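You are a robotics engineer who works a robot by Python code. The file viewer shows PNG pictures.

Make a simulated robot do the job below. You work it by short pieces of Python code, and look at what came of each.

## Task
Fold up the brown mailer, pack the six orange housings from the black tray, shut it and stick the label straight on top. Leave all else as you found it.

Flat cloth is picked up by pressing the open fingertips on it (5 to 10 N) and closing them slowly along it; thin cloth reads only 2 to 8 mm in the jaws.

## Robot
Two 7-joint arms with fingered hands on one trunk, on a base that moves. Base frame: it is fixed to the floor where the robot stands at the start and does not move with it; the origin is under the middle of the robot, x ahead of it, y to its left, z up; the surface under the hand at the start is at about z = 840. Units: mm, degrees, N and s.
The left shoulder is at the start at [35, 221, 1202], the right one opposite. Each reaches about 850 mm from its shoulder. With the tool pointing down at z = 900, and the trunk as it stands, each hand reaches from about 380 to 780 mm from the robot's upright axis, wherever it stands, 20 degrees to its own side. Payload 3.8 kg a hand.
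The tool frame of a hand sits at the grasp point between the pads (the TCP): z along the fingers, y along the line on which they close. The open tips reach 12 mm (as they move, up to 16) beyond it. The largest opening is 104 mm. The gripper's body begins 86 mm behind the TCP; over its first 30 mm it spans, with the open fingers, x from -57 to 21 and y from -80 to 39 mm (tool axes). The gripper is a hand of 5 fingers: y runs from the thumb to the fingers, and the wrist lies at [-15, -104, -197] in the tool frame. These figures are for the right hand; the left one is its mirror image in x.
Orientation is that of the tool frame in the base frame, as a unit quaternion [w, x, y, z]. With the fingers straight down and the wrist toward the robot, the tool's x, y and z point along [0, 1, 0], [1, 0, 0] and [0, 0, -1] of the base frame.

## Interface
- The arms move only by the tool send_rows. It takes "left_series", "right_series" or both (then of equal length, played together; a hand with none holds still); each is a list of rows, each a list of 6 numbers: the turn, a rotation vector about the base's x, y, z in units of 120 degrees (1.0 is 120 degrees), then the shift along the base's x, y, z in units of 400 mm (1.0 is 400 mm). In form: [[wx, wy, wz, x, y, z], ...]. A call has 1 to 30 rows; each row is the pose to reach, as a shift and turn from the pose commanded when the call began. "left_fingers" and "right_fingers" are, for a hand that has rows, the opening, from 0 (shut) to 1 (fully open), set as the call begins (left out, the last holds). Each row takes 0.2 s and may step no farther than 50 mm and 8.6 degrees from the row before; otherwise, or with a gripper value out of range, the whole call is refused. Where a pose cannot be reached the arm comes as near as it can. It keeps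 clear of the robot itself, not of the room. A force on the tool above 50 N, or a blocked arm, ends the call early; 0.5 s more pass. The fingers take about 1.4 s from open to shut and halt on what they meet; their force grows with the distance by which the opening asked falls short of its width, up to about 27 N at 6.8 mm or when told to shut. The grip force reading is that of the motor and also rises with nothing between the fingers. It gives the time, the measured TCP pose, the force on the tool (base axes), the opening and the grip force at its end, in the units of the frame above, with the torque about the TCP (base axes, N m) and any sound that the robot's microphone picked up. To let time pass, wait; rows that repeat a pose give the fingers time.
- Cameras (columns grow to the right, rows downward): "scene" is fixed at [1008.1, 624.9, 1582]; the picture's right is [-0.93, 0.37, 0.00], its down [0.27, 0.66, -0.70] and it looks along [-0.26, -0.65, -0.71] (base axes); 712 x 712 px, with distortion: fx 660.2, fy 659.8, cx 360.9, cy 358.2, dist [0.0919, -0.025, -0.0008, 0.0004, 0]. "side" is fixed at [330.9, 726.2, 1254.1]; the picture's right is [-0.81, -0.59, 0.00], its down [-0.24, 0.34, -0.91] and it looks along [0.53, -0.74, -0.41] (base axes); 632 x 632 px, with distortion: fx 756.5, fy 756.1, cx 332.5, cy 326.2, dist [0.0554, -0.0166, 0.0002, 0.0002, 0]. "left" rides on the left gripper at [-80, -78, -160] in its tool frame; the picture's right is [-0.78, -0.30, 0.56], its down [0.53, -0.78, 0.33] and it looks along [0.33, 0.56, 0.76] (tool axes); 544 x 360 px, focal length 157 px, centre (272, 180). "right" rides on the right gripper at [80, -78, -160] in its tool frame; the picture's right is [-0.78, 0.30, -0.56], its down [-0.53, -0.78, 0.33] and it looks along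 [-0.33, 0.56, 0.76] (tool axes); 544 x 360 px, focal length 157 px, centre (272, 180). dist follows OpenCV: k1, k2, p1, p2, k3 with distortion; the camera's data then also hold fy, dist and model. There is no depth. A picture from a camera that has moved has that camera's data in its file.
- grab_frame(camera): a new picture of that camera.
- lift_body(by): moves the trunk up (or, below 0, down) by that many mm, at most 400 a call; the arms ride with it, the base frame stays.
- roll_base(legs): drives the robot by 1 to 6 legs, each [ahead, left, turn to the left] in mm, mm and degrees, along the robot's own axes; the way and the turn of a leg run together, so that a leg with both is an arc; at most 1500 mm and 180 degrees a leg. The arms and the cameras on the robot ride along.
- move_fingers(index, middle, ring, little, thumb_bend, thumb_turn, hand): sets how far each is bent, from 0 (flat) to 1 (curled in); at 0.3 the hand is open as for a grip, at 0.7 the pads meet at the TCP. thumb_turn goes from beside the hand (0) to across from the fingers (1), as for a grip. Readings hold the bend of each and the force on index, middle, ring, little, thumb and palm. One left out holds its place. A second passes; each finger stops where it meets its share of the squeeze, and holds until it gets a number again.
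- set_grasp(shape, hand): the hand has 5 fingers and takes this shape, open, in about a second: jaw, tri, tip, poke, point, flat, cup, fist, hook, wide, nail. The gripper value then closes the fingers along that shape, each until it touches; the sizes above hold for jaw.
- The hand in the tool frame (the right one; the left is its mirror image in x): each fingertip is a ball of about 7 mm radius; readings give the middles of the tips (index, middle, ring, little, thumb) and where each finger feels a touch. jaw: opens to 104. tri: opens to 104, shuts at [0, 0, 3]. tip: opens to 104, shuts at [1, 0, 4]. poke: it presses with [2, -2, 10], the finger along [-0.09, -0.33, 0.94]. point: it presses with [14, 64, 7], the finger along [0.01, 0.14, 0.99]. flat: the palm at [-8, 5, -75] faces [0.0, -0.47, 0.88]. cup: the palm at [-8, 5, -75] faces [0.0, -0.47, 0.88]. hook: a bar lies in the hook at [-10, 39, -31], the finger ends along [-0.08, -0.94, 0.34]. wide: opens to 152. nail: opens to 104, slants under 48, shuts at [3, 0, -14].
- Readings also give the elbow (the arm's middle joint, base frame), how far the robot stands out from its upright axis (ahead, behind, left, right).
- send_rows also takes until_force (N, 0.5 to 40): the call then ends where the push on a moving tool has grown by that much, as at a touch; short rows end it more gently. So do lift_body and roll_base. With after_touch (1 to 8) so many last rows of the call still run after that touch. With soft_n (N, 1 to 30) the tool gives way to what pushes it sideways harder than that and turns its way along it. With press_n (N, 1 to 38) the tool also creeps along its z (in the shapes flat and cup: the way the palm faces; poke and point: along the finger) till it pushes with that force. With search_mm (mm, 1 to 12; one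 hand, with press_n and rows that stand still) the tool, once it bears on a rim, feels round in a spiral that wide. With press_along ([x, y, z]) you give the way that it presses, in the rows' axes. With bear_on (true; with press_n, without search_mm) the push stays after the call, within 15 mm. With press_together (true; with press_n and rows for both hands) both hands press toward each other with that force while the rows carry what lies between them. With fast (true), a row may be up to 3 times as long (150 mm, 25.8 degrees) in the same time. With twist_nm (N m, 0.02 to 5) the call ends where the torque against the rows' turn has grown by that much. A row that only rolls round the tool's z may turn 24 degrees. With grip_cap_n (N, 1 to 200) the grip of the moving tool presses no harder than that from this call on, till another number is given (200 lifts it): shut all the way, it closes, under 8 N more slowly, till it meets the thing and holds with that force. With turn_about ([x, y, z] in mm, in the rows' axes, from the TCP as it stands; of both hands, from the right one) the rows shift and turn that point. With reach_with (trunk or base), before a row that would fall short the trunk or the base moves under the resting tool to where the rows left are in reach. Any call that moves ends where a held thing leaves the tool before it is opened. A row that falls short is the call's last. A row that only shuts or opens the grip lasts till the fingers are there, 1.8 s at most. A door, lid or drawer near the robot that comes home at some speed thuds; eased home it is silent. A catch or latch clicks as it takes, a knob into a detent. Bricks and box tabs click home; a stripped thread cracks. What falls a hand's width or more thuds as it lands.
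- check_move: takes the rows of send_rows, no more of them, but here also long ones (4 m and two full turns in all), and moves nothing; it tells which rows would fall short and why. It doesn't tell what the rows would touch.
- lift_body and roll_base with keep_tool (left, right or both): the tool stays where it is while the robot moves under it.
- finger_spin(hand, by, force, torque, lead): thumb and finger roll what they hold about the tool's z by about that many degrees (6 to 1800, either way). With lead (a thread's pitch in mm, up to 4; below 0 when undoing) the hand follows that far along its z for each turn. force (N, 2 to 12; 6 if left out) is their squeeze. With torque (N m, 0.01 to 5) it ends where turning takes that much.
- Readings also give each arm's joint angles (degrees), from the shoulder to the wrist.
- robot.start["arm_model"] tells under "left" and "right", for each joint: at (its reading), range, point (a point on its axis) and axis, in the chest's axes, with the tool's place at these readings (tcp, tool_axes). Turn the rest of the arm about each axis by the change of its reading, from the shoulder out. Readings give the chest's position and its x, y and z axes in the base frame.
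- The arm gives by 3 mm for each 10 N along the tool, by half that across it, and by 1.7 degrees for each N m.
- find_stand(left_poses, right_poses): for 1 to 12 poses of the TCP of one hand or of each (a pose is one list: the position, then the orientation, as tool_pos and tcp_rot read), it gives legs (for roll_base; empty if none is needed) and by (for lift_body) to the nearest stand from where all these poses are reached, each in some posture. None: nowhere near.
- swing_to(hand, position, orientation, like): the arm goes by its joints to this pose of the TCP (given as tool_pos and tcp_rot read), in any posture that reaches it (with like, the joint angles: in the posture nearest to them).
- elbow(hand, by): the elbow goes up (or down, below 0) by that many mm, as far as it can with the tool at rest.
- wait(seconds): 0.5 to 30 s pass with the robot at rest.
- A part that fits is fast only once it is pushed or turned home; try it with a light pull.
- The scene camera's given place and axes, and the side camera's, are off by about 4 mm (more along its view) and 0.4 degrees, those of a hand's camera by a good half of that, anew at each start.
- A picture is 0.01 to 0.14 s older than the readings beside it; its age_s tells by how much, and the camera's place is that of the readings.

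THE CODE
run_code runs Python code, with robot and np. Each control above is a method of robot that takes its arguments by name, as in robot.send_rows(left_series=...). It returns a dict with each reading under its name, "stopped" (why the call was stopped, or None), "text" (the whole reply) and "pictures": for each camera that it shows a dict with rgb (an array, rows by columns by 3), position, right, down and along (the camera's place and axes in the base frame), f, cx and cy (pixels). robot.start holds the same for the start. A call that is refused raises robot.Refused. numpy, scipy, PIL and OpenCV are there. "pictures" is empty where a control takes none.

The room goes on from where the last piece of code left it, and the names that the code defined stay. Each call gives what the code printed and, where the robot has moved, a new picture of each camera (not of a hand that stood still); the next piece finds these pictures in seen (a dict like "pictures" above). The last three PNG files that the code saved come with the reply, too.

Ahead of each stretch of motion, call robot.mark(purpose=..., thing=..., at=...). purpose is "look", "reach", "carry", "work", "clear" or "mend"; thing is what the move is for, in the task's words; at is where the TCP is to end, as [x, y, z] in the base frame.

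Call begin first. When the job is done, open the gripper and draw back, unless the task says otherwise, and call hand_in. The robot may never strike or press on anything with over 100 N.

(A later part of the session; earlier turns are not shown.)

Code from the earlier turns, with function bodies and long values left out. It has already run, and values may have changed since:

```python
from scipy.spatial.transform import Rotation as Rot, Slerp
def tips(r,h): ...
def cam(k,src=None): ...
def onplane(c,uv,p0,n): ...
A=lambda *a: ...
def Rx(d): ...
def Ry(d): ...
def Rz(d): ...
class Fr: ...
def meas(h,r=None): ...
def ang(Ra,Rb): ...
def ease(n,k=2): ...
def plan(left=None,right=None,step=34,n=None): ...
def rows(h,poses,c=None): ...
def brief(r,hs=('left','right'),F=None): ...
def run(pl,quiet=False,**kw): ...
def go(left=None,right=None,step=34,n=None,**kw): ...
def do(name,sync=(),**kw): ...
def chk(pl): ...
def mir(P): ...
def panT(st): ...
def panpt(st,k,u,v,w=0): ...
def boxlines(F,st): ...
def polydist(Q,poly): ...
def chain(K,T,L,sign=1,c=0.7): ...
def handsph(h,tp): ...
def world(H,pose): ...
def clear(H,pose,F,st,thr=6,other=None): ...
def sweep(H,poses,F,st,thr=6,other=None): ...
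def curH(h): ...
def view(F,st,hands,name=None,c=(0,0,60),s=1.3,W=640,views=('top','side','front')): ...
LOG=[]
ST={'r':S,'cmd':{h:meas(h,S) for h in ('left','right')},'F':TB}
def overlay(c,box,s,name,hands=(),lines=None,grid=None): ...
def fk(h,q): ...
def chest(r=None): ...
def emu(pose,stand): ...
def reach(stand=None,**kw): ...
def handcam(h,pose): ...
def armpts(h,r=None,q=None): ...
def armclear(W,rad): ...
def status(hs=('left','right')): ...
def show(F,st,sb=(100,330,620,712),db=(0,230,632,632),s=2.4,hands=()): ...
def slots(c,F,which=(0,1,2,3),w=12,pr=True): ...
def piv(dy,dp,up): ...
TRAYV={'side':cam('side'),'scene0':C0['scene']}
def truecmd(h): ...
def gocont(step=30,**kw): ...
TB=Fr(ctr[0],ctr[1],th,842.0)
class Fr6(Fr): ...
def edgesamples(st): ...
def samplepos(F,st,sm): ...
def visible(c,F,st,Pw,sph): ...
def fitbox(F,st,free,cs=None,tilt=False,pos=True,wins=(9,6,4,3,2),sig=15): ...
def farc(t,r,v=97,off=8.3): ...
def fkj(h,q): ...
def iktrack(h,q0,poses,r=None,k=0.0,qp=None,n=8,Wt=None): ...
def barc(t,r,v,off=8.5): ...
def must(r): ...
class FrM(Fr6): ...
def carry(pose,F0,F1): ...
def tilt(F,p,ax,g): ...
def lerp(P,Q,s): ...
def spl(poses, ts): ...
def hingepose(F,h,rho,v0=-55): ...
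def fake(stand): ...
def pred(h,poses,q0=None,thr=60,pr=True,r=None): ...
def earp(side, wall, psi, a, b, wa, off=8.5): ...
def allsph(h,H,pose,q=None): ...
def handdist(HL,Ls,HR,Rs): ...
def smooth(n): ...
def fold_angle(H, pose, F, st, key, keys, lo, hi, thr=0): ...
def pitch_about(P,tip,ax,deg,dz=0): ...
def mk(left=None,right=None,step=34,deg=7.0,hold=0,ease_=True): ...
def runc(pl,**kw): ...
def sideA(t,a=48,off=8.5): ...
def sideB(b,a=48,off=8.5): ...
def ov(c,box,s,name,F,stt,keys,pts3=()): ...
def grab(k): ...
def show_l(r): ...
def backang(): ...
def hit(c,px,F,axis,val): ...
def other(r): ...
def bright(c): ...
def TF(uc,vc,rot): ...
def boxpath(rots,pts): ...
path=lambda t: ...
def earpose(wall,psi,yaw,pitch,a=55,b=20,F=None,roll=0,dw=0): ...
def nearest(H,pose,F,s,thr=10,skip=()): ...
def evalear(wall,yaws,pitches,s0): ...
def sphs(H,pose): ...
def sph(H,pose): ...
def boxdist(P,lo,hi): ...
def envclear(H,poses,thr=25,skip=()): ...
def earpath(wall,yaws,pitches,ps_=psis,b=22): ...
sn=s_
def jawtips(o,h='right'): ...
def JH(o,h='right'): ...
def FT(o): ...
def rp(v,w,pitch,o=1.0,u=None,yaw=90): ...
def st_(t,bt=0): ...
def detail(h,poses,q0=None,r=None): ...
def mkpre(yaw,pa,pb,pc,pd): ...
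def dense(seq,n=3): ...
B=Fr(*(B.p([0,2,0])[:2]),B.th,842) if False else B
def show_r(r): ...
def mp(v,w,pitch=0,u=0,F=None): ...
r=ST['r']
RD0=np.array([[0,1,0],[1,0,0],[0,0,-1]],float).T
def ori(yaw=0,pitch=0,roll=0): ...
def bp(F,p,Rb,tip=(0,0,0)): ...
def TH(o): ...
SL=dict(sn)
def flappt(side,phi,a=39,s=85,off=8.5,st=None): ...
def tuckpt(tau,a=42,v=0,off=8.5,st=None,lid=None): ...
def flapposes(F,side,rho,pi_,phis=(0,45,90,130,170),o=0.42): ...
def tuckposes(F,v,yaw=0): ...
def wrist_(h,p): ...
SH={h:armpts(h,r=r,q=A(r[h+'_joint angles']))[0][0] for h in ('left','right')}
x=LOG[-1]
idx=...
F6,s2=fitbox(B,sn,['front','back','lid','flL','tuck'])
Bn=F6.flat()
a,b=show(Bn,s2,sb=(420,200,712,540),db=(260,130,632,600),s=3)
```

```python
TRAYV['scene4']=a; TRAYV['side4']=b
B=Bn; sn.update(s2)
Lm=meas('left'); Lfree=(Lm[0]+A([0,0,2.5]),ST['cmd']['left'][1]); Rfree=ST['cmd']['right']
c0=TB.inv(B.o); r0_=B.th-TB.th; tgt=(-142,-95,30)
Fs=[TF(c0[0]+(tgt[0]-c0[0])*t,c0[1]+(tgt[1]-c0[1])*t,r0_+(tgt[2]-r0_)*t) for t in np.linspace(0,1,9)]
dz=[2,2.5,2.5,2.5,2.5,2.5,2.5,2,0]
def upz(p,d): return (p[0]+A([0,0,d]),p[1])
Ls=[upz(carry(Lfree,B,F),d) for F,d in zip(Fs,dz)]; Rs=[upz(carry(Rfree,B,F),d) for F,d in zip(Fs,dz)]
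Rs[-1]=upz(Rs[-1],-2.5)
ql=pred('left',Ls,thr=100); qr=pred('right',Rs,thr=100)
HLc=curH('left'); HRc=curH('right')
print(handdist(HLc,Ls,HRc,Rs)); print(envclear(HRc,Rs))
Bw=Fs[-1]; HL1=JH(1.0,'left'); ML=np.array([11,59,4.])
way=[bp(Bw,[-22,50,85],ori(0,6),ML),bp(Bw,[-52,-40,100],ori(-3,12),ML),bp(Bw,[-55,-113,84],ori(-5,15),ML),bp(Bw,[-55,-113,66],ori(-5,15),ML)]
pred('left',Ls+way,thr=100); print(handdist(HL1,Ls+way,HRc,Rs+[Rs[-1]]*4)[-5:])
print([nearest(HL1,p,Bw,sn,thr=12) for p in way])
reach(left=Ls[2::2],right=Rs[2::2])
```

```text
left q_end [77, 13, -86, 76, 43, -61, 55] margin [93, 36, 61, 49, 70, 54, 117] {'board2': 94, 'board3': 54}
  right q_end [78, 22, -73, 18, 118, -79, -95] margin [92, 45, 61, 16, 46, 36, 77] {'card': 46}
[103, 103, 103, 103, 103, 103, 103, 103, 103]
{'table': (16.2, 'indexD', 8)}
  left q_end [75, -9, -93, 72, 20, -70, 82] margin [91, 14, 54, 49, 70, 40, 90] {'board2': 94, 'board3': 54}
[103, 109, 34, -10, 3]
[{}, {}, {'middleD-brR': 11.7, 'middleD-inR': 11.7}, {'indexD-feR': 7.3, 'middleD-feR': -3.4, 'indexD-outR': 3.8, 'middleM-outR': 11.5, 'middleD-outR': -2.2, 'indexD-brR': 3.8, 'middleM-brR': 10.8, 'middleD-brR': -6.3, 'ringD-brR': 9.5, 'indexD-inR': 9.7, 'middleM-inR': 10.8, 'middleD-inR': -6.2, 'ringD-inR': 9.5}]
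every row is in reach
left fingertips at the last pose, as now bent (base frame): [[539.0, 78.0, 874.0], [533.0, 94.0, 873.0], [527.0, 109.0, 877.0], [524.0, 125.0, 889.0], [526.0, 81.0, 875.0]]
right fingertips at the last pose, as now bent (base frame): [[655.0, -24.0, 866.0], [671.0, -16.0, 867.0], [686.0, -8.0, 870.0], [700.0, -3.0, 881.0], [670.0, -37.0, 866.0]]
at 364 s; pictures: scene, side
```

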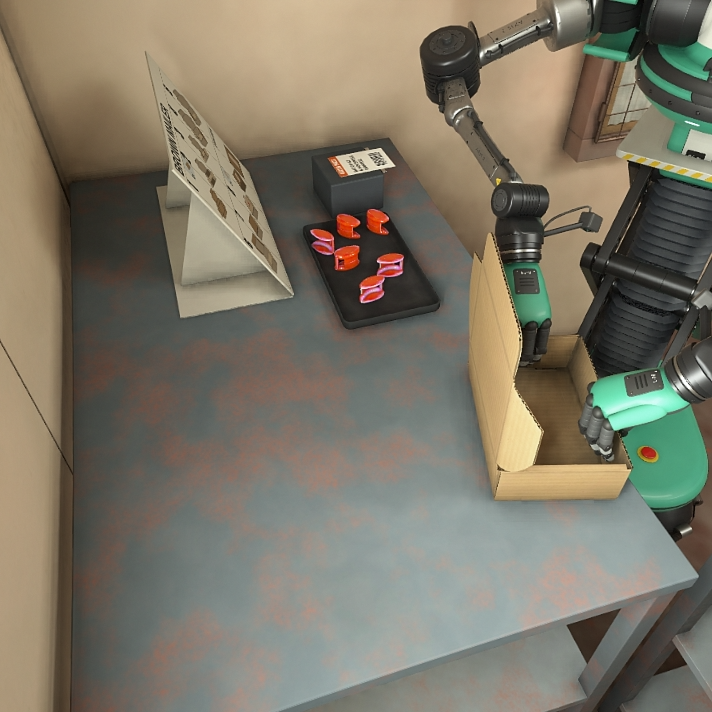

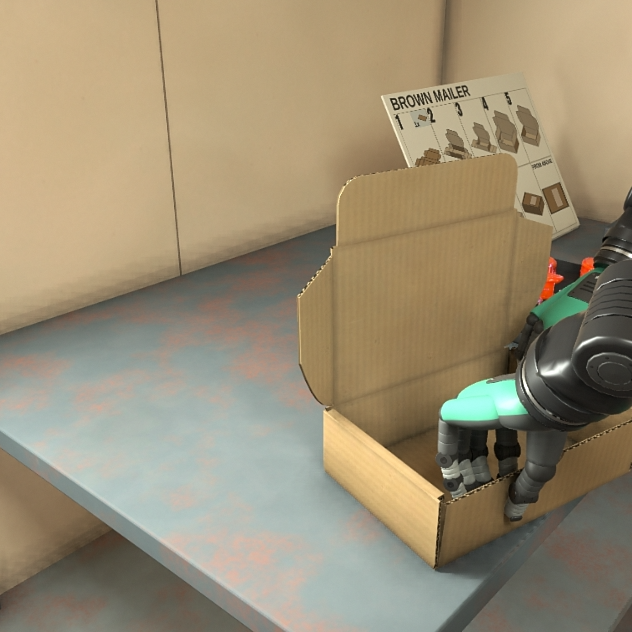

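```python
def closest(HL,Lp,HR,Rp):
    n1,P1,r1=sph(HL,Lp); n2,P2,r2=sph(HR,Rp); D=np.linalg.norm(P1[:,None]-P2[None],axis=2)-r1[:,None]-r2[None]
    i,j=np.unravel_index(np.argmin(D),D.shape); return int(D[i,j]),str(n1[i]),str(n2[j])
tgt=(-157,-104,25)
Fs=[TF(c0[0]+(tgt[0]-c0[0])*t,c0[1]+(tgt[1]-c0[1])*t,r0_+(tgt[2]-r0_)*t) for t in np.linspace(0,1,9)]
Ls=[upz(carry(Lfree,B,F),d) for F,d in zip(Fs,dz)]; Rs=[upz(carry(Rfree,B,F),d) for F,d in zip(Fs,dz)]
Rs[-1]=upz(Rs[-1],-2.5); Bw=Fs[-1]
ql=pred('left',Ls,thr=100); qr=pred('right',Rs,thr=100)
for yaw in (-5,-15,-25):
  for pt in (15,22):
    way=[bp(Bw,[-52,-113,w],ori(yaw,pt),ML) for w in (84,72,45)]
    print(yaw,pt,[closest(HL1,p,HRc,Rs[-1]) for p in way],handdist(HL1,Ls+way,HRc,Rs+[Rs[-1]]*3)[-3:], nearest(HL1,way[1],Bw,sn,thr=14))
```

```text
left q_end [76, 17, -86, 81, 44, -60, 51] margin [94, 40, 61, 49, 70, 55, 121] {'board2': 94, 'board3': 54}
  right q_end [72, 39, -74, 51, 117, -67, -78] margin [95, 62, 61, 47, 47, 48, 94] {'card': 57}
-5 15 [(16, 'ringD', 'indexP'), (18, 'ringD', 'indexP'), (22, 'ringD', 'indexM')] [16, 18, 22] {'indexD-feR': 10.1, 'middleD-feR': 2.2, 'indexD-outR': 6.4, 'middleD-outR': 1.5, 'indexD-brR': 6.4, 'middleD-brR': -0.3, 'ringD-brR': 12.3, 'indexD-inR': 11.5, 'middleD-inR': -0.3, 'ringD-inR': 12.3}
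-5 22 [(17, 'ringD', 'indexP'), (18, 'ringD', 'indexP'), (22, 'ringD', 'indexM')] [17, 18, 22] {'indexD-feR': 10.0, 'middleD-feR': 2.2, 'indexD-outR': 6.3, 'middleD-outR': 1.5, 'indexD-brR': 6.3, 'middleD-brR': -0.3, 'ringD-brR': 12.3, 'indexD-inR': 11.5, 'middleD-inR': -0.3, 'ringD-inR': 12.3}
-15 15 [(13, 'ringD', 'indexP'), (15, 'ringD', 'indexP'), (19, 'ringD', 'indexM')] [13, 15, 19] {'indexD-feR': 9.6, 'middleD-feR': 2.2, 'indexD-outR': 5.9, 'middleD-outR': 1.5, 'indexD-brR': 5.9, 'middleD-brR': -0.3, 'ringD-brR': 11.9, 'indexD-inR': 11.0, 'middleD-inR': -0.3, 'ringD-inR': 11.9}
-15 22 [(14, 'ringD', 'indexP'), (15, 'ringD', 'indexP'), (20, 'ringD', 'indexM')] [14, 15, 20] {'indexD-feR': 9.6, 'middleD-feR': 2.2, 'indexD-outR': 5.9, 'middleD-outR': 1.5, 'indexD-brR': 5.9, 'middleD-brR': -0.3, 'ringD-brR': 12.0, 'indexD-inR': 11.0, 'middleD-inR': -0.3, 'ringD-inR': 12.0}
-25 15 [(10, 'ringD', 'indexP'), (12, 'ringD', 'indexP'), (16, 'ringD', 'indexM')] [10, 12, 16] {'indexD-feR': 8.8, 'middleD-feR': 2.2, 'indexD-outR': 5.1, 'middleD-outR': 1.5, 'indexD-brR': 5.1, 'middleD-brR': -0.3, 'ringD-brR': 11.1, 'indexD-inR': 10.1, 'middleD-inR': -0.3, 'ringD-inR': 11.1}
-25 22 [(11, 'ringD', 'indexP'), (12, 'ringD', 'indexP'), (17, 'ringD', 'indexM')] [11, 12, 17] {'indexD-feR': 8.7, 'middleD-feR': 2.2, 'indexD-outR': 5.1, 'middleD-outR': 1.5, 'indexD-brR': 5.1, 'middleD-brR': -0.3, 'ringD-brR': 11.2, 'indexD-inR': 10.0, 'middleD-inR': -0.3, 'ringD-inR': 11.2}
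at 364 s; pictures: none, as the robot has not moved
```

```python
robot.mark(purpose='carry',thing='brown mailer',at=Rs[-1][0].round().tolist())
r=runc(mk(left=Ls,right=Rs,step=18,deg=4.5),quiet=True)
show_r(r); other(r); print(r['right_joint angles'],r['left_joint angles'])
F6,s2=fitbox(Bw,sn,['front','back','lid','flL','tuck'])
B=F6.flat(); sn.update(s2); print(TB.inv(B.o),B.th-TB.th)
for h in ('left','right'): print(h,np.round([B.inv(p) for p in tips(ST['r'],h)],1).tolist())
a,b=show(B,sn,sb=(330,170,650,500),db=(300,130,632,500),s=3)
```

```text
None F [0.1, -1.1, 3.2] ff [11.3, 5.2, 2.0, 1.1, 19.6, 0.0] gap 12.0 LF [-0.3, 0.6, -0.5] []
[[137.5, -167.2, 24.6], [149.5, -156.3, 25.5], [163.2, -144.9, 27.9], [154.7, -177.1, 25.5]]
['clock: 367.5']
[71.9, 38.9, -71.9, 50.9, 116.0, -68.3, -78.4] [75.2, 16.8, -85.2, 81.3, 43.6, -60.2, 51.1]
Fr6([606.8, 69.0, 842.0, 20.4, 0.0, 0.0]) {'front': 86.5, 'back': 86.3, 'lid': 2.6, 'flL': 24.0, 'tuck': -0.6} med 0.48 n 404
[-154.52 -103.97    0.  ] 25.254285003070517
left [[-74.6, 38.2, 32.0], [-73.8, 55.0, 32.0], [-72.7, 71.2, 35.3], [-69.1, 86.8, 47.3], [-86.3, 45.8, 31.1]]
right [[-11.4, -105.3, 24.6], [4.8, -104.8, 25.5], [22.6, -105.1, 27.9], [37.6, -104.2, 40.0], [-4.8, -124.0, 25.5]]
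at 368 s; pictures: scene, right, left, side, a.png, b.png
```

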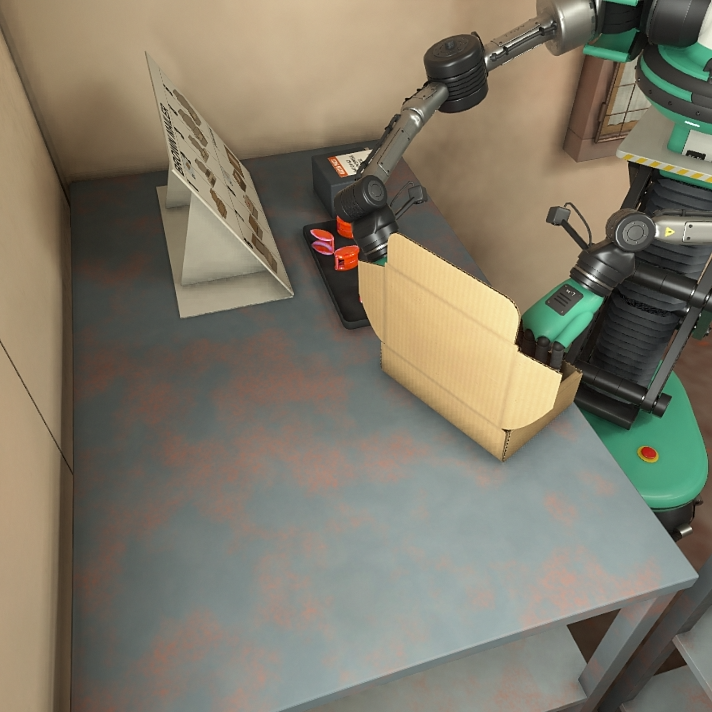

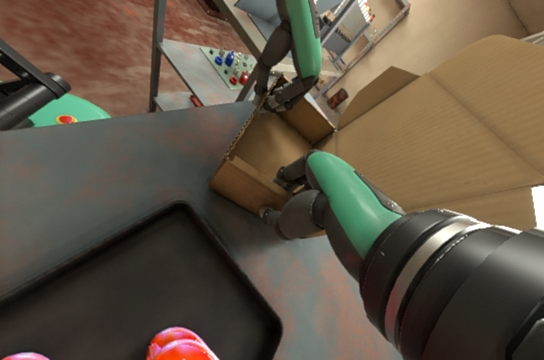

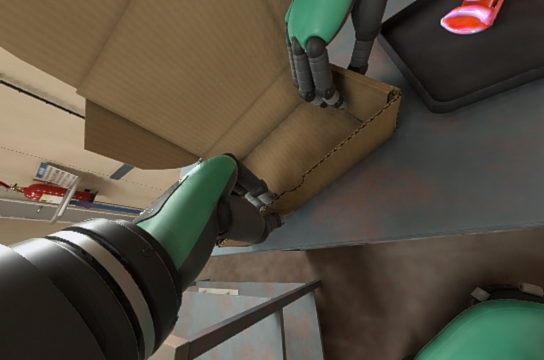

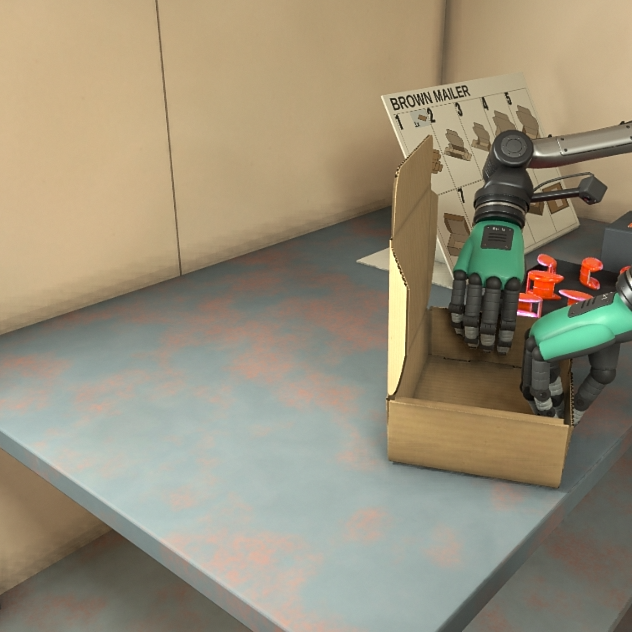

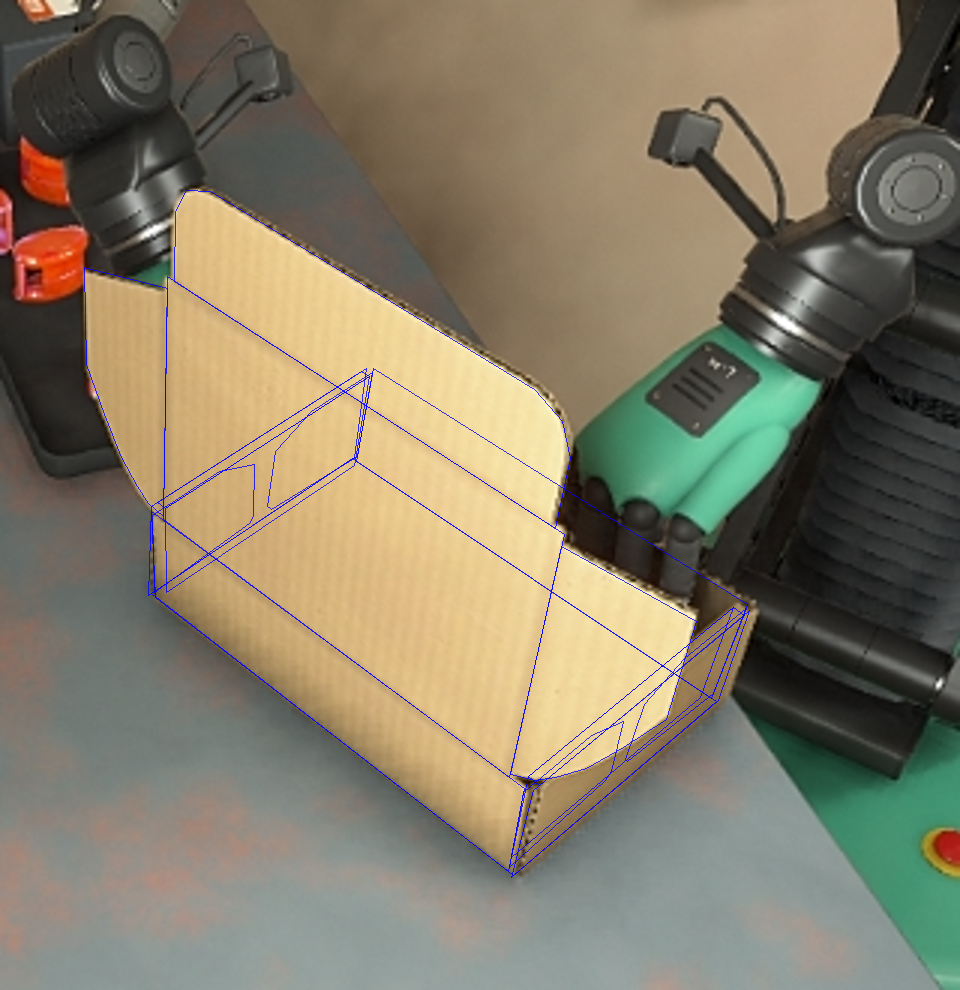

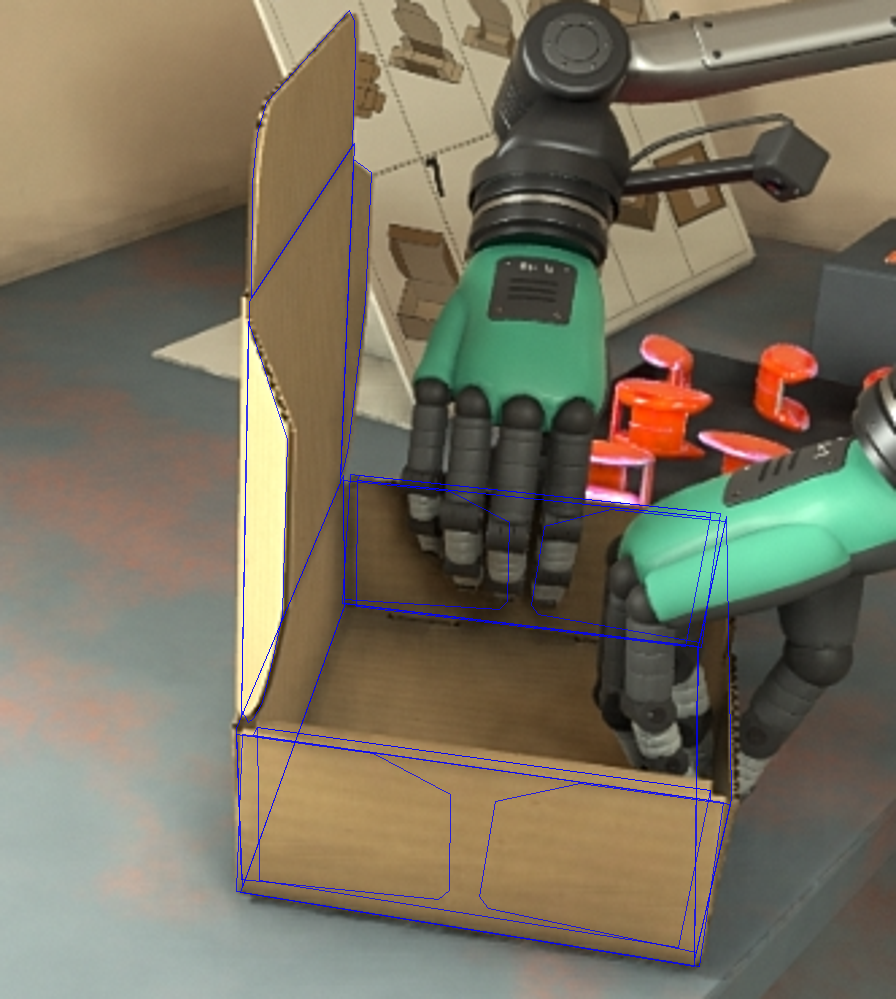

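```python
Lc=ST['cmd']['left']; HRc=curH('right'); Rh=ST['cmd']['right']
way=[upz(Lc,14),bp(B,[-26,40,92],ori(-2,7),ML),bp(B,[-52,-45,102],ori(-4,13),ML),bp(B,[-54,-113,84],ori(-5,16),ML)]
print([nearest(HL1,p,B,sn,thr=12) for p in way],handdist(HL1,way,HRc,[Rh]*4))
robot.mark(purpose='reach',thing='brown mailer, right side wall top',at=way[-1][0].round().tolist())
r=runc(mk(left=way,step=[10,24,26,22],deg=5),left_fingers=1.0,quiet=True)
show_r(r)
F6,s2=fitbox(B,sn,['front','back','lid','flL','tuck'])
B=F6.flat(); sn.update(s2); print(TB.inv(B.o),B.th-TB.th)
for h in ('left','right'): print(h,np.round([B.inv(p) for p in tips(ST['r'],h)],1).tolist())
b=cam('side'); ov(b,(400,230,632,420),4.5,'b.png',B,sn,['brR','inR'])
c=cam('right'); ov(c,(170,100,350,250),5,'c.png',B,sn,['brR'],pts3=[B.p([-54,-113,65])])
c=cam('left'); ov(c,(190,100,370,250),5,'d.png',B,sn,['brR'],pts3=[B.p([-54,-113,65])])
```

```text
[{}, {}, {}, {'middleD-brR': 11.7, 'middleD-inR': 11.7}] [103, 99, 29, 15]
None F [-0.7, 0.1, 2.5] ff [12.0, 6.3, 2.5, 0.7, 21.0, 0.0] gap 11.2 LF [0.3, 0.0, 0.2] []
[[-11.0, -105.0, 24.6], [7.8, -104.9, 26.7], [22.7, -106.0, 28.3], [-4.4, -123.7, 25.5]]
Fr6([608.2, 72.5, 842.0, 19.4, 0.0, 0.0]) {'front': 87.1, 'back': 85.8, 'lid': 3.1, 'flL': 25.3, 'tuck': 0.4} med 0.46 n 465
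[-153.41 -100.4     0.  ] 24.24642292398154
left [[-55.6, -135.5, 85.0], [-53.3, -118.9, 84.6], [-52.2, -101.9, 88.8], [-58.7, -85.4, 106.2], [-168.5, -121.7, 56.4]]
right [[-11.6, -108.0, 24.6], [7.2, -107.5, 26.7], [22.1, -108.4, 28.3], [39.2, -106.8, 39.9], [-4.7, -126.6, 25.5]]
at 372 s; pictures: scene, left, side, b.png, c.png, d.png
```

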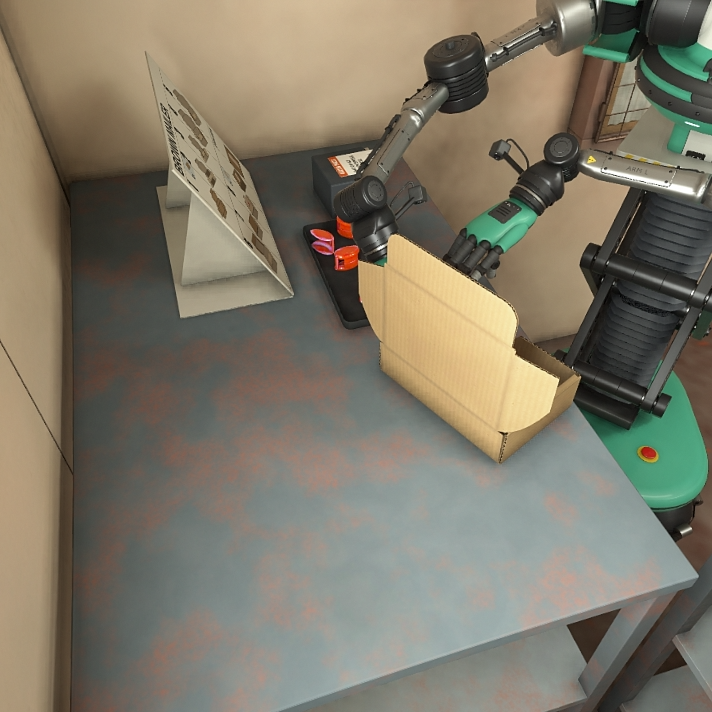

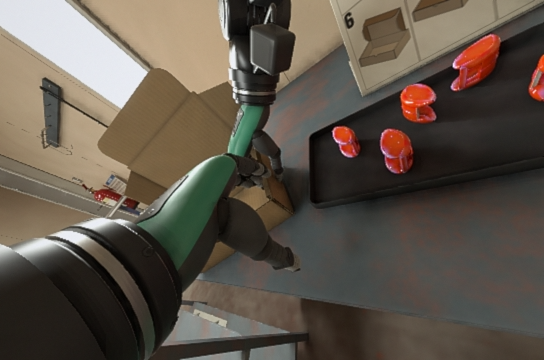

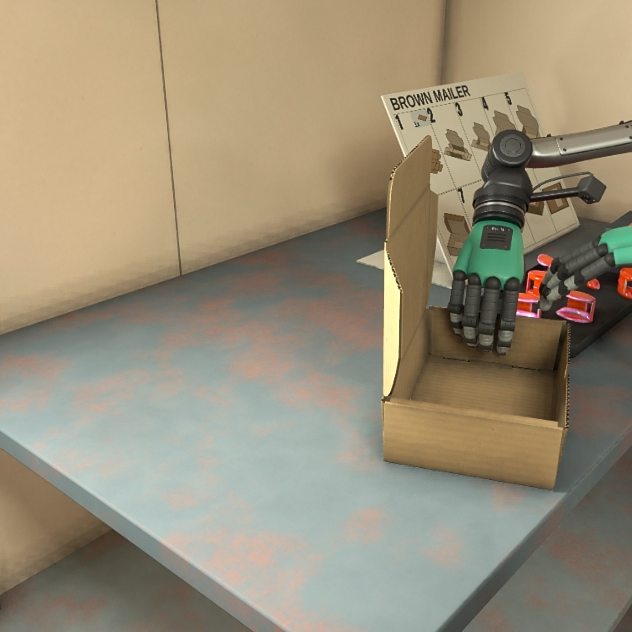

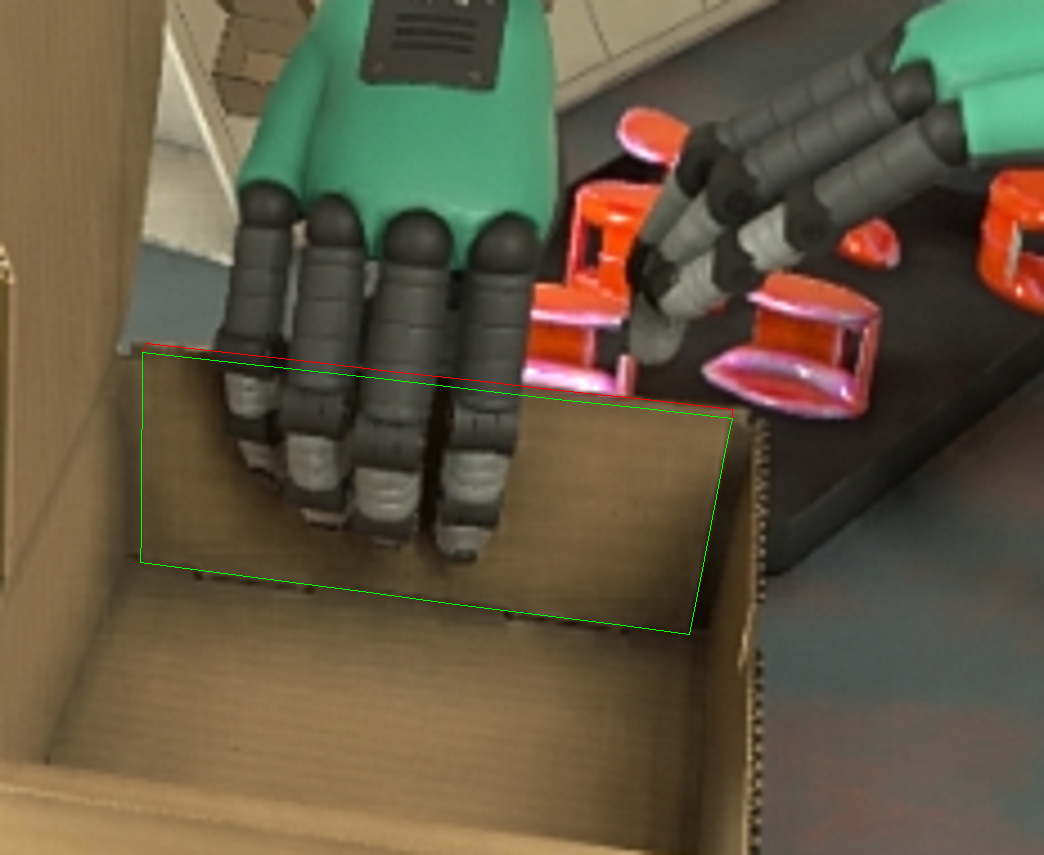

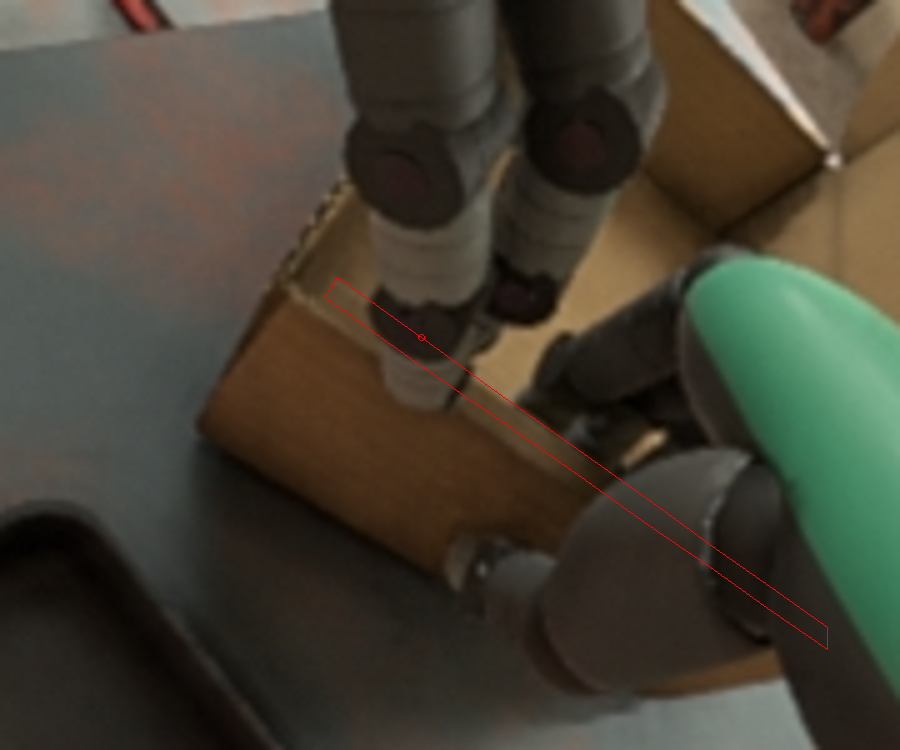

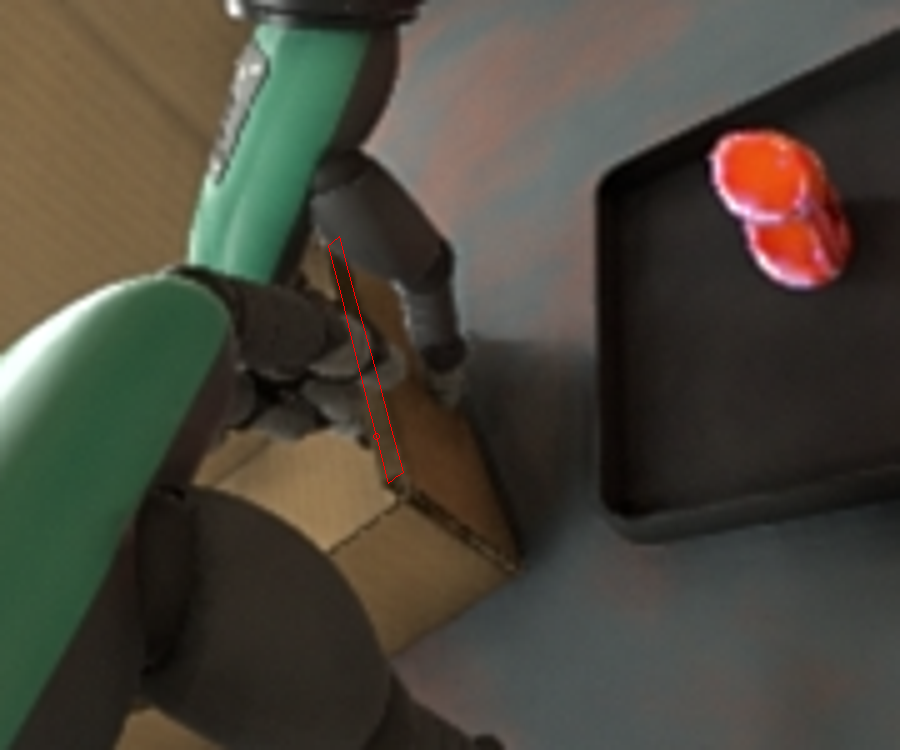

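```python
TRAYV['l1']=c; TRAYV['side5']=b
pr=[bp(B,[-53,-114,75],ori(-4,16),ML),bp(B,[-53,-114,26],ori(-4,16),ML)]
robot.mark(purpose='work',thing='brown mailer, right side wall tabs',at=bp(B,[-53,-114,58],ori(-4,16),ML)[0].round().tolist())
r=run(mk(left=pr,step=5,deg=4,ease_=False),until_force=36,quiet=True)
print(r['stopped'],r['left_force'],r['left_finger forces'],r['right_force']); other(r)
for h in ('left','right'): print(h,np.round([B.inv(p) for p in tips(ST['r'],h)],1).tolist())
b=cam('side'); ov(b,(400,230,632,420),4.5,'b.png',B,sn,[])
```

```text
stopped in row 12 (left hand): the force on the tool changed by as much as was asked; the commanded pose now lies on the row's line, as far along as the tool got [3.5, 1.2, 14.2] [0.1, 15.4, 0.0, 0.0, 0.1, 0.2] [-1.8, -1.4, 2.7]
['clock: 375.1', 'heard: click, click', "stopped in row 12 (left hand): the force on the tool changed by as much as was asked; the commanded pose now lies on the row's line, as far along as the tool got"]
left [[-53.3, -137.1, 71.6], [-51.3, -121.6, 69.9], [-51.5, -103.1, 75.3], [-59.4, -86.8, 91.8], [-160.8, -123.5, 26.9]]
right [[-12.8, -108.8, 24.3], [4.3, -108.7, 25.3], [21.1, -108.2, 29.6], [36.5, -108.3, 38.9], [-5.8, -127.5, 24.3]]
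at 375 s; pictures: scene, left, side, b.png
```

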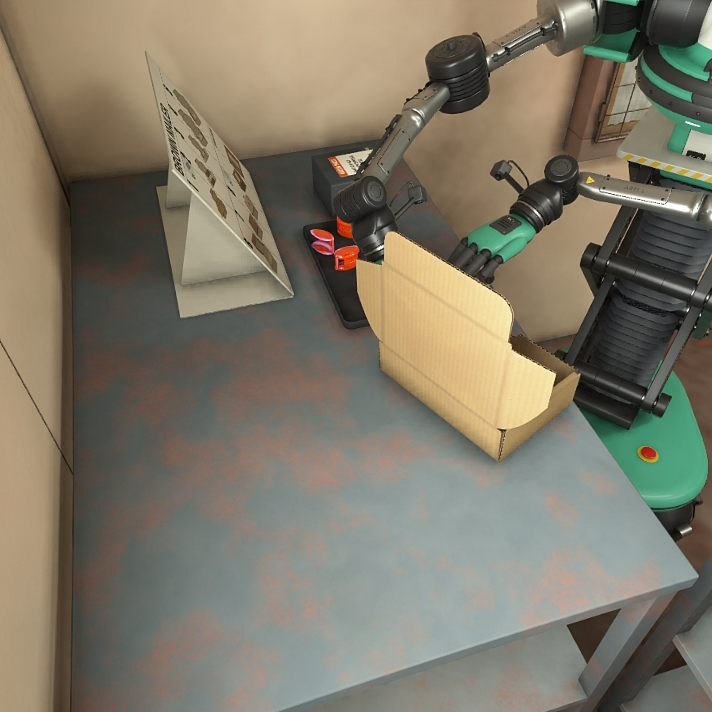

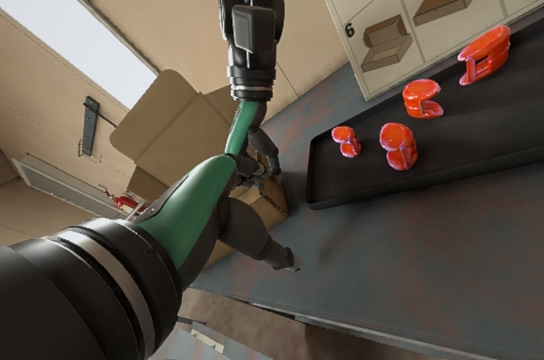

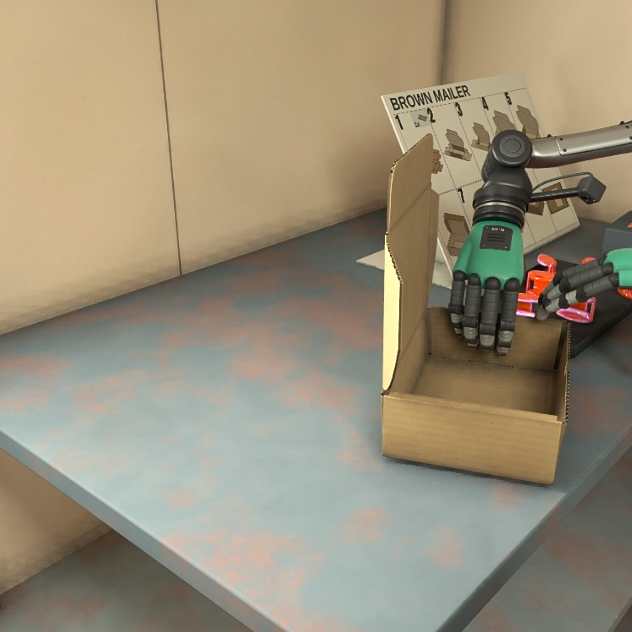

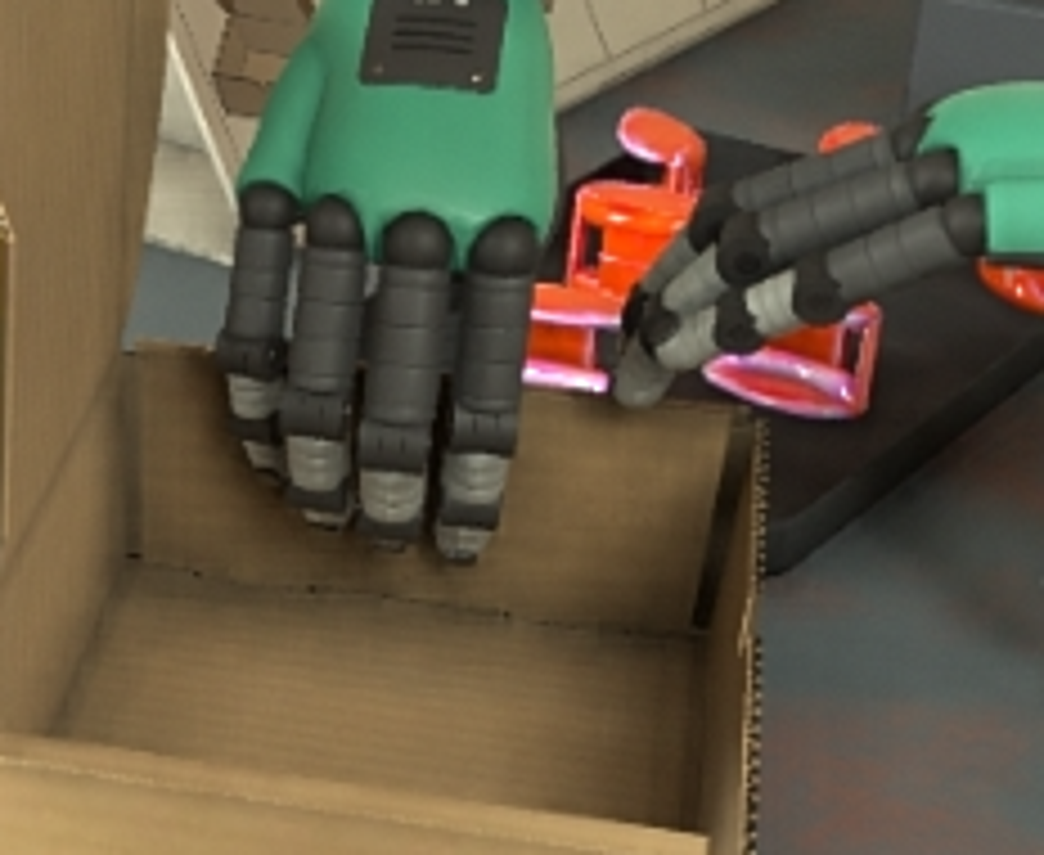

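```python
TRAYV['l2']=cam('left')
truecmd('left'); truecmd('right')
print([np.round(B.inv(ST['cmd'][h][0])-B.inv(meas(h)[0]),1) for h in ('left','right')])
SL.update(back=sn['back'],lid=sn['lid'],front=sn['front'])
def flapseq(F,side,phis,pis,rhos,os_,aa,s=88):
    sg=1 if side=='L' else -1
    return [bp(F,flappt(side,p,a=a_,s=s),ori(0,pi_,-sg*rho),TH(o)) for p,pi_,rho,o,a_ in zip(phis,pis,rhos,os_,aa)]
HL4=JH(0.4,'left')
phis=[0,25,50,75,100,125]
fl=flapseq(B,'L',phis,[33,32,30,27,23,19],[60]*6,[0.4]*6,[44,42,41,40,39,39])
def touchang(H,p,F,key,st,rng):
    for a_ in rng:
        s=dict(st); s[key]=a_
        d=[v for k,v in nearest(H,p,F,s,thr=3).items() if k.endswith('-'+key)]
        if not d or min(d)>0: return a_
for ph,p in zip(phis,fl):
    t=touchang(HL4,p,B,'flL',SL,range(ph,180,2)); s=dict(SL); s['flL']=t
    print(ph,t,nearest(HL4,p,B,s,thr=9))
p0=flappt('L',0,a=44,s=88)
app=[bp(B,[-55,-112,100],ori(-4,16),ML),bp(B,[-60,0,150],ori(0,22,-18),TH(.4)+A([0,58,0])),bp(B,[-25,170,165],ori(0,32,-48),TH(.4)),bp(B,[55,198,156],ori(0,34,-58),TH(.4)),bp(B,p0+A([4,20,0]),ori(0,33,-60),TH(.4))]
def dense2(h,seq,n=3):
    out=[]; prev=ST['cmd'][h]
    for p in seq:
        out+=[lerp(prev,p,(i+1)/n) for i in range(n)]; prev=p
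    return out
pl=mk(left=app+fl[:1],step=34,deg=7)['left']
s=dict(SL); s['flL']=25
print([min(list(nearest(HL4,p,B,s,thr=25).items())+[('',25)],key=lambda x:x[1]) for p in pl])
qs=detail('left',app+fl)
print([int(np.linalg.norm(wrist_('left',p)-SH['left'])) for p in app+fl])
```

```text
[array([ -1.7,   0.5, -11. ]), array([ 1.8, -1. , -0.8])]
0 24 {'thumbM-flL': 1.7, 'thumbD-flL': 3.5}
25 39 {'thumbM-flL': 1.2, 'thumbD-flL': 1.7}
50 54 {'thumbM-flL': 1.4, 'thumbD-flL': 0.7}
75 77 {'thumbM-flL': 7.5, 'thumbD-flL': 1.0}
100 102 {'thumbD-flL': 1.0}
125 127 {'indexD-lid': 7.8, 'indexD-flL': 7.8, 'thumbD-flL': 1.0}
[('ringD-front', -6.4), ('middleD-front', 11.8), ('', 25), ('', 25), ('', 25), ('', 25), ('', 25), ('', 25), ('', 25), ('', 25), ('', 25), ('', 25), ('', 25), ('', 25), ('', 25), ('thumbD-flL', 22.4), ('thumbM-flL', 13.6), ('thumbM-flL', 2.6)]
0 [73, -2, -87, 86, 17, -74, 76] minv pt [-358, -295, 248] {}
1 [70, 23, -78, 104, 17, -62, 83] minv pt [-832, -201, 359] {}
2 [64, 41, -67, 88, 29, -19, 89] minv pt [-832, -201, 359] {'board2': 87, 'board3': 64}
3 [79, 29, -89, 56, 49, 4, 92] minv pt [-832, -201, 359] {'board2': 67, 'board3': 26}
4 [86, 12, -111, 32, 51, 15, 112] minv pt [-832, -201, 359] {'board3': 58}
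5 [84, 14, -103, 38, 53, 10, 103] minv pt [-832, -201, 359] {'board3': 67}
6 [82, 20, -94, 49, 53, 5, 94] minv pt [-832, -201, 359] {'board3': 58}
7 [81, 24, -92, 55, 53, 3, 93] minv pt [-832, -201, 359] {'board3': 57}
8 [84, 24, -99, 57, 54, 4, 96] minv pt [-832, -201, 359] {'board3': 61}
9 [92, 20, -113, 55, 56, 9, 106] minv pt [-832, -201, 359] {'board3': 69}
10 [96, 13, -126, 49, 55, 16, 120] minv pt [-832, -201, 359] {'board3': 86}
[496, 432, 491, 577, 615, 608, 592, 580, 575, 579, 591]
at 377 s; pictures: scene, side
```

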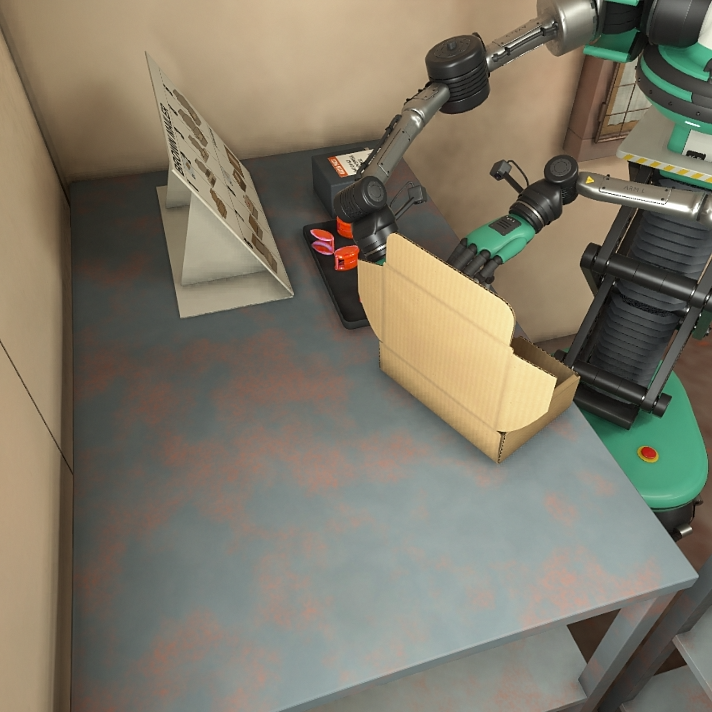

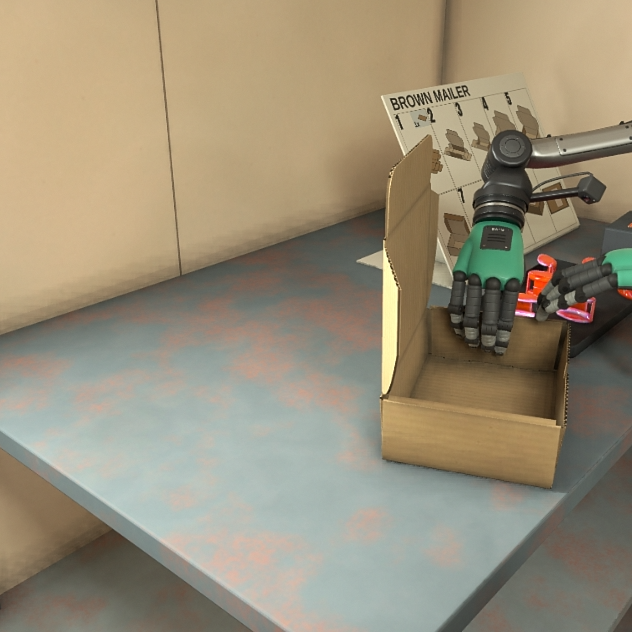

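```python
F6,s2=fitbox(B,sn,['front','back','lid','flL','tuck'])
B=F6.flat(); sn.update(s2); print(TB.inv(B.o),B.th-TB.th)
SL.update(back=sn['back'],lid=sn['lid'],front=sn['front'])
phis=[2,25,50,75,100,125]
fl=flapseq(B,'L',phis,[37,36,33,29,24,19],[50,51,53,56,58,58],[0.4]*6,[44,42,41,40,39,39],s=90)
for ph,p in zip(phis,fl):
    t=touchang(HL4,p,B,'flL',SL,range(ph,180,2)); s=dict(SL); s['flL']=t
    print(ph,t,nearest(HL4,p,B,s,thr=9))
p0=flappt('L',0,a=44,s=90)
app1=[bp(B,[-55,-116,100],ori(-4,17),ML),bp(B,[-35,-20,150],ori(0,24,-16),ML),bp(B,[0,130,185],ori(0,32,-38),ML)]
app2=[bp(B,[15,182,160],ori(0,37,-47),TH(.4)),bp(B,[70,178,156],ori(0,38,-49),TH(.4))]
s=dict(SL); s['flL']=25
pl=mk(left=app1,step=34,deg=7)['left']
print([min(list(nearest(HL1,p,B,s,thr=30).items())+[('',30)],key=lambda x:x[1]) for p in pl]); print([closest(HL1,p,HRc,ST['cmd']['right'])[0] for p in pl[:6]])
sv=ST['cmd']['left']; ST['cmd']['left']=app1[-1]; pl=mk(left=app2+fl[:1],step=24,deg=7)['left']; ST['cmd']['left']=sv
print([min(list(nearest(HL4,p,B,s,thr=30).items())+[('',30)],key=lambda x:x[1]) for p in pl])
print([min(list(nearest(HL1,p,B,s,thr=30).items())+[('',30)],key=lambda x:x[1]) for p in pl[:3]])
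qs=detail('left',app1+app2+fl)
print([int(np.linalg.norm(wrist_('left',p)-SH['left'])) for p in app1+app2+fl])
reach(left=app1+app2+fl)
```

```text
Fr6([610.2, 69.8, 842.0, 18.9, 0.0, 0.0]) {'front': 86.7, 'back': 86.2, 'lid': 2.7, 'flL': 24.5, 'tuck': -0.0} med 0.47 n 437
[-151.18 -102.91    0.  ] 23.745339117958903
2 28 {'thumbM-flL': 1.5, 'thumbD-flL': 4.3}
25 41 {'thumbM-flL': 0.9, 'thumbD-flL': 1.4}
50 56 {'thumbM-flL': 1.3, 'thumbD-flL': 1.5}
75 77 {'thumbM-flL': 6.5, 'thumbD-flL': 1.0}
100 102 {'thumbD-flL': 1.0}
125 127 {'indexM-lid': 8.7, 'indexD-lid': 7.8, 'indexM-flL': 8.7, 'indexD-flL': 7.8, 'thumbD-flL': 1.0}
[('middleD-brR', -2.6), ('middleD-brR', 20.1), ('', 30), ('', 30), ('', 30), ('', 30), ('', 30), ('', 30), ('', 30), ('', 30), ('', 30)]
[18, 17, 12, 18, 45, 76]
[('', 30), ('', 30), ('', 30), ('indexD-flL', 29.0), ('indexD-flL', 22.6), ('', 30), ('', 30), ('thumbD-flL', 15.0), ('thumbD-flL', 11.8), ('thumbM-flL', 1.3), ('thumbM-flL', -1.2)]
[('', 30), ('', 30), ('indexD-flL', 20.4)]
0 [72, -3, -88, 85, 16, -74, 76] minv pt [-359, -300, 245] {}
1 [70, 17, -81, 101, 11, -65, 86] minv pt [-832, -201, 359] {}
2 [62, 39, -69, 103, 11, -37, 98] minv pt [-832, -201, 359] {}
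3 [66, 35, -68, 77, 17, -15, 98] minv pt [-832, -201, 359] {'board2': 80, 'board3': 59}
4 [72, 24, -73, 56, 22, -7, 98] minv pt [-832, -201, 359] {'board2': 87, 'board3': 58}
5 [76, 17, -78, 47, 25, -4, 99] minv pt [-832, -201, 359] {'board3': 77}
6 [73, 21, -75, 55, 24, -6, 99] minv pt [-832, -201, 359] {'board3': 72}
7 [75, 24, -80, 59, 29, -6, 100] minv pt [-832, -201, 359] {'board3': 69}
8 [81, 25, -90, 60, 37, -2, 103] minv pt [-832, -201, 359] {'board3': 68}
9 [90, 21, -107, 56, 46, 6, 111] minv pt [-832, -201, 359] {'board3': 72}
10 [96, 13, -124, 49, 48, 14, 125] minv pt [-832, -201, 359] {}
[497, 443, 434, 525, 577, 595, 580, 571, 569, 577, 591]
every row is in reach
left fingertips at the last pose, as now bent (base frame): [[695.0, 217.0, 1017.0], [693.0, 225.0, 1003.0], [688.0, 236.0, 990.0], [673.0, 255.0, 987.0], [597.0, 156.0, 994.0]]
at 381 s; pictures: scene, side
```

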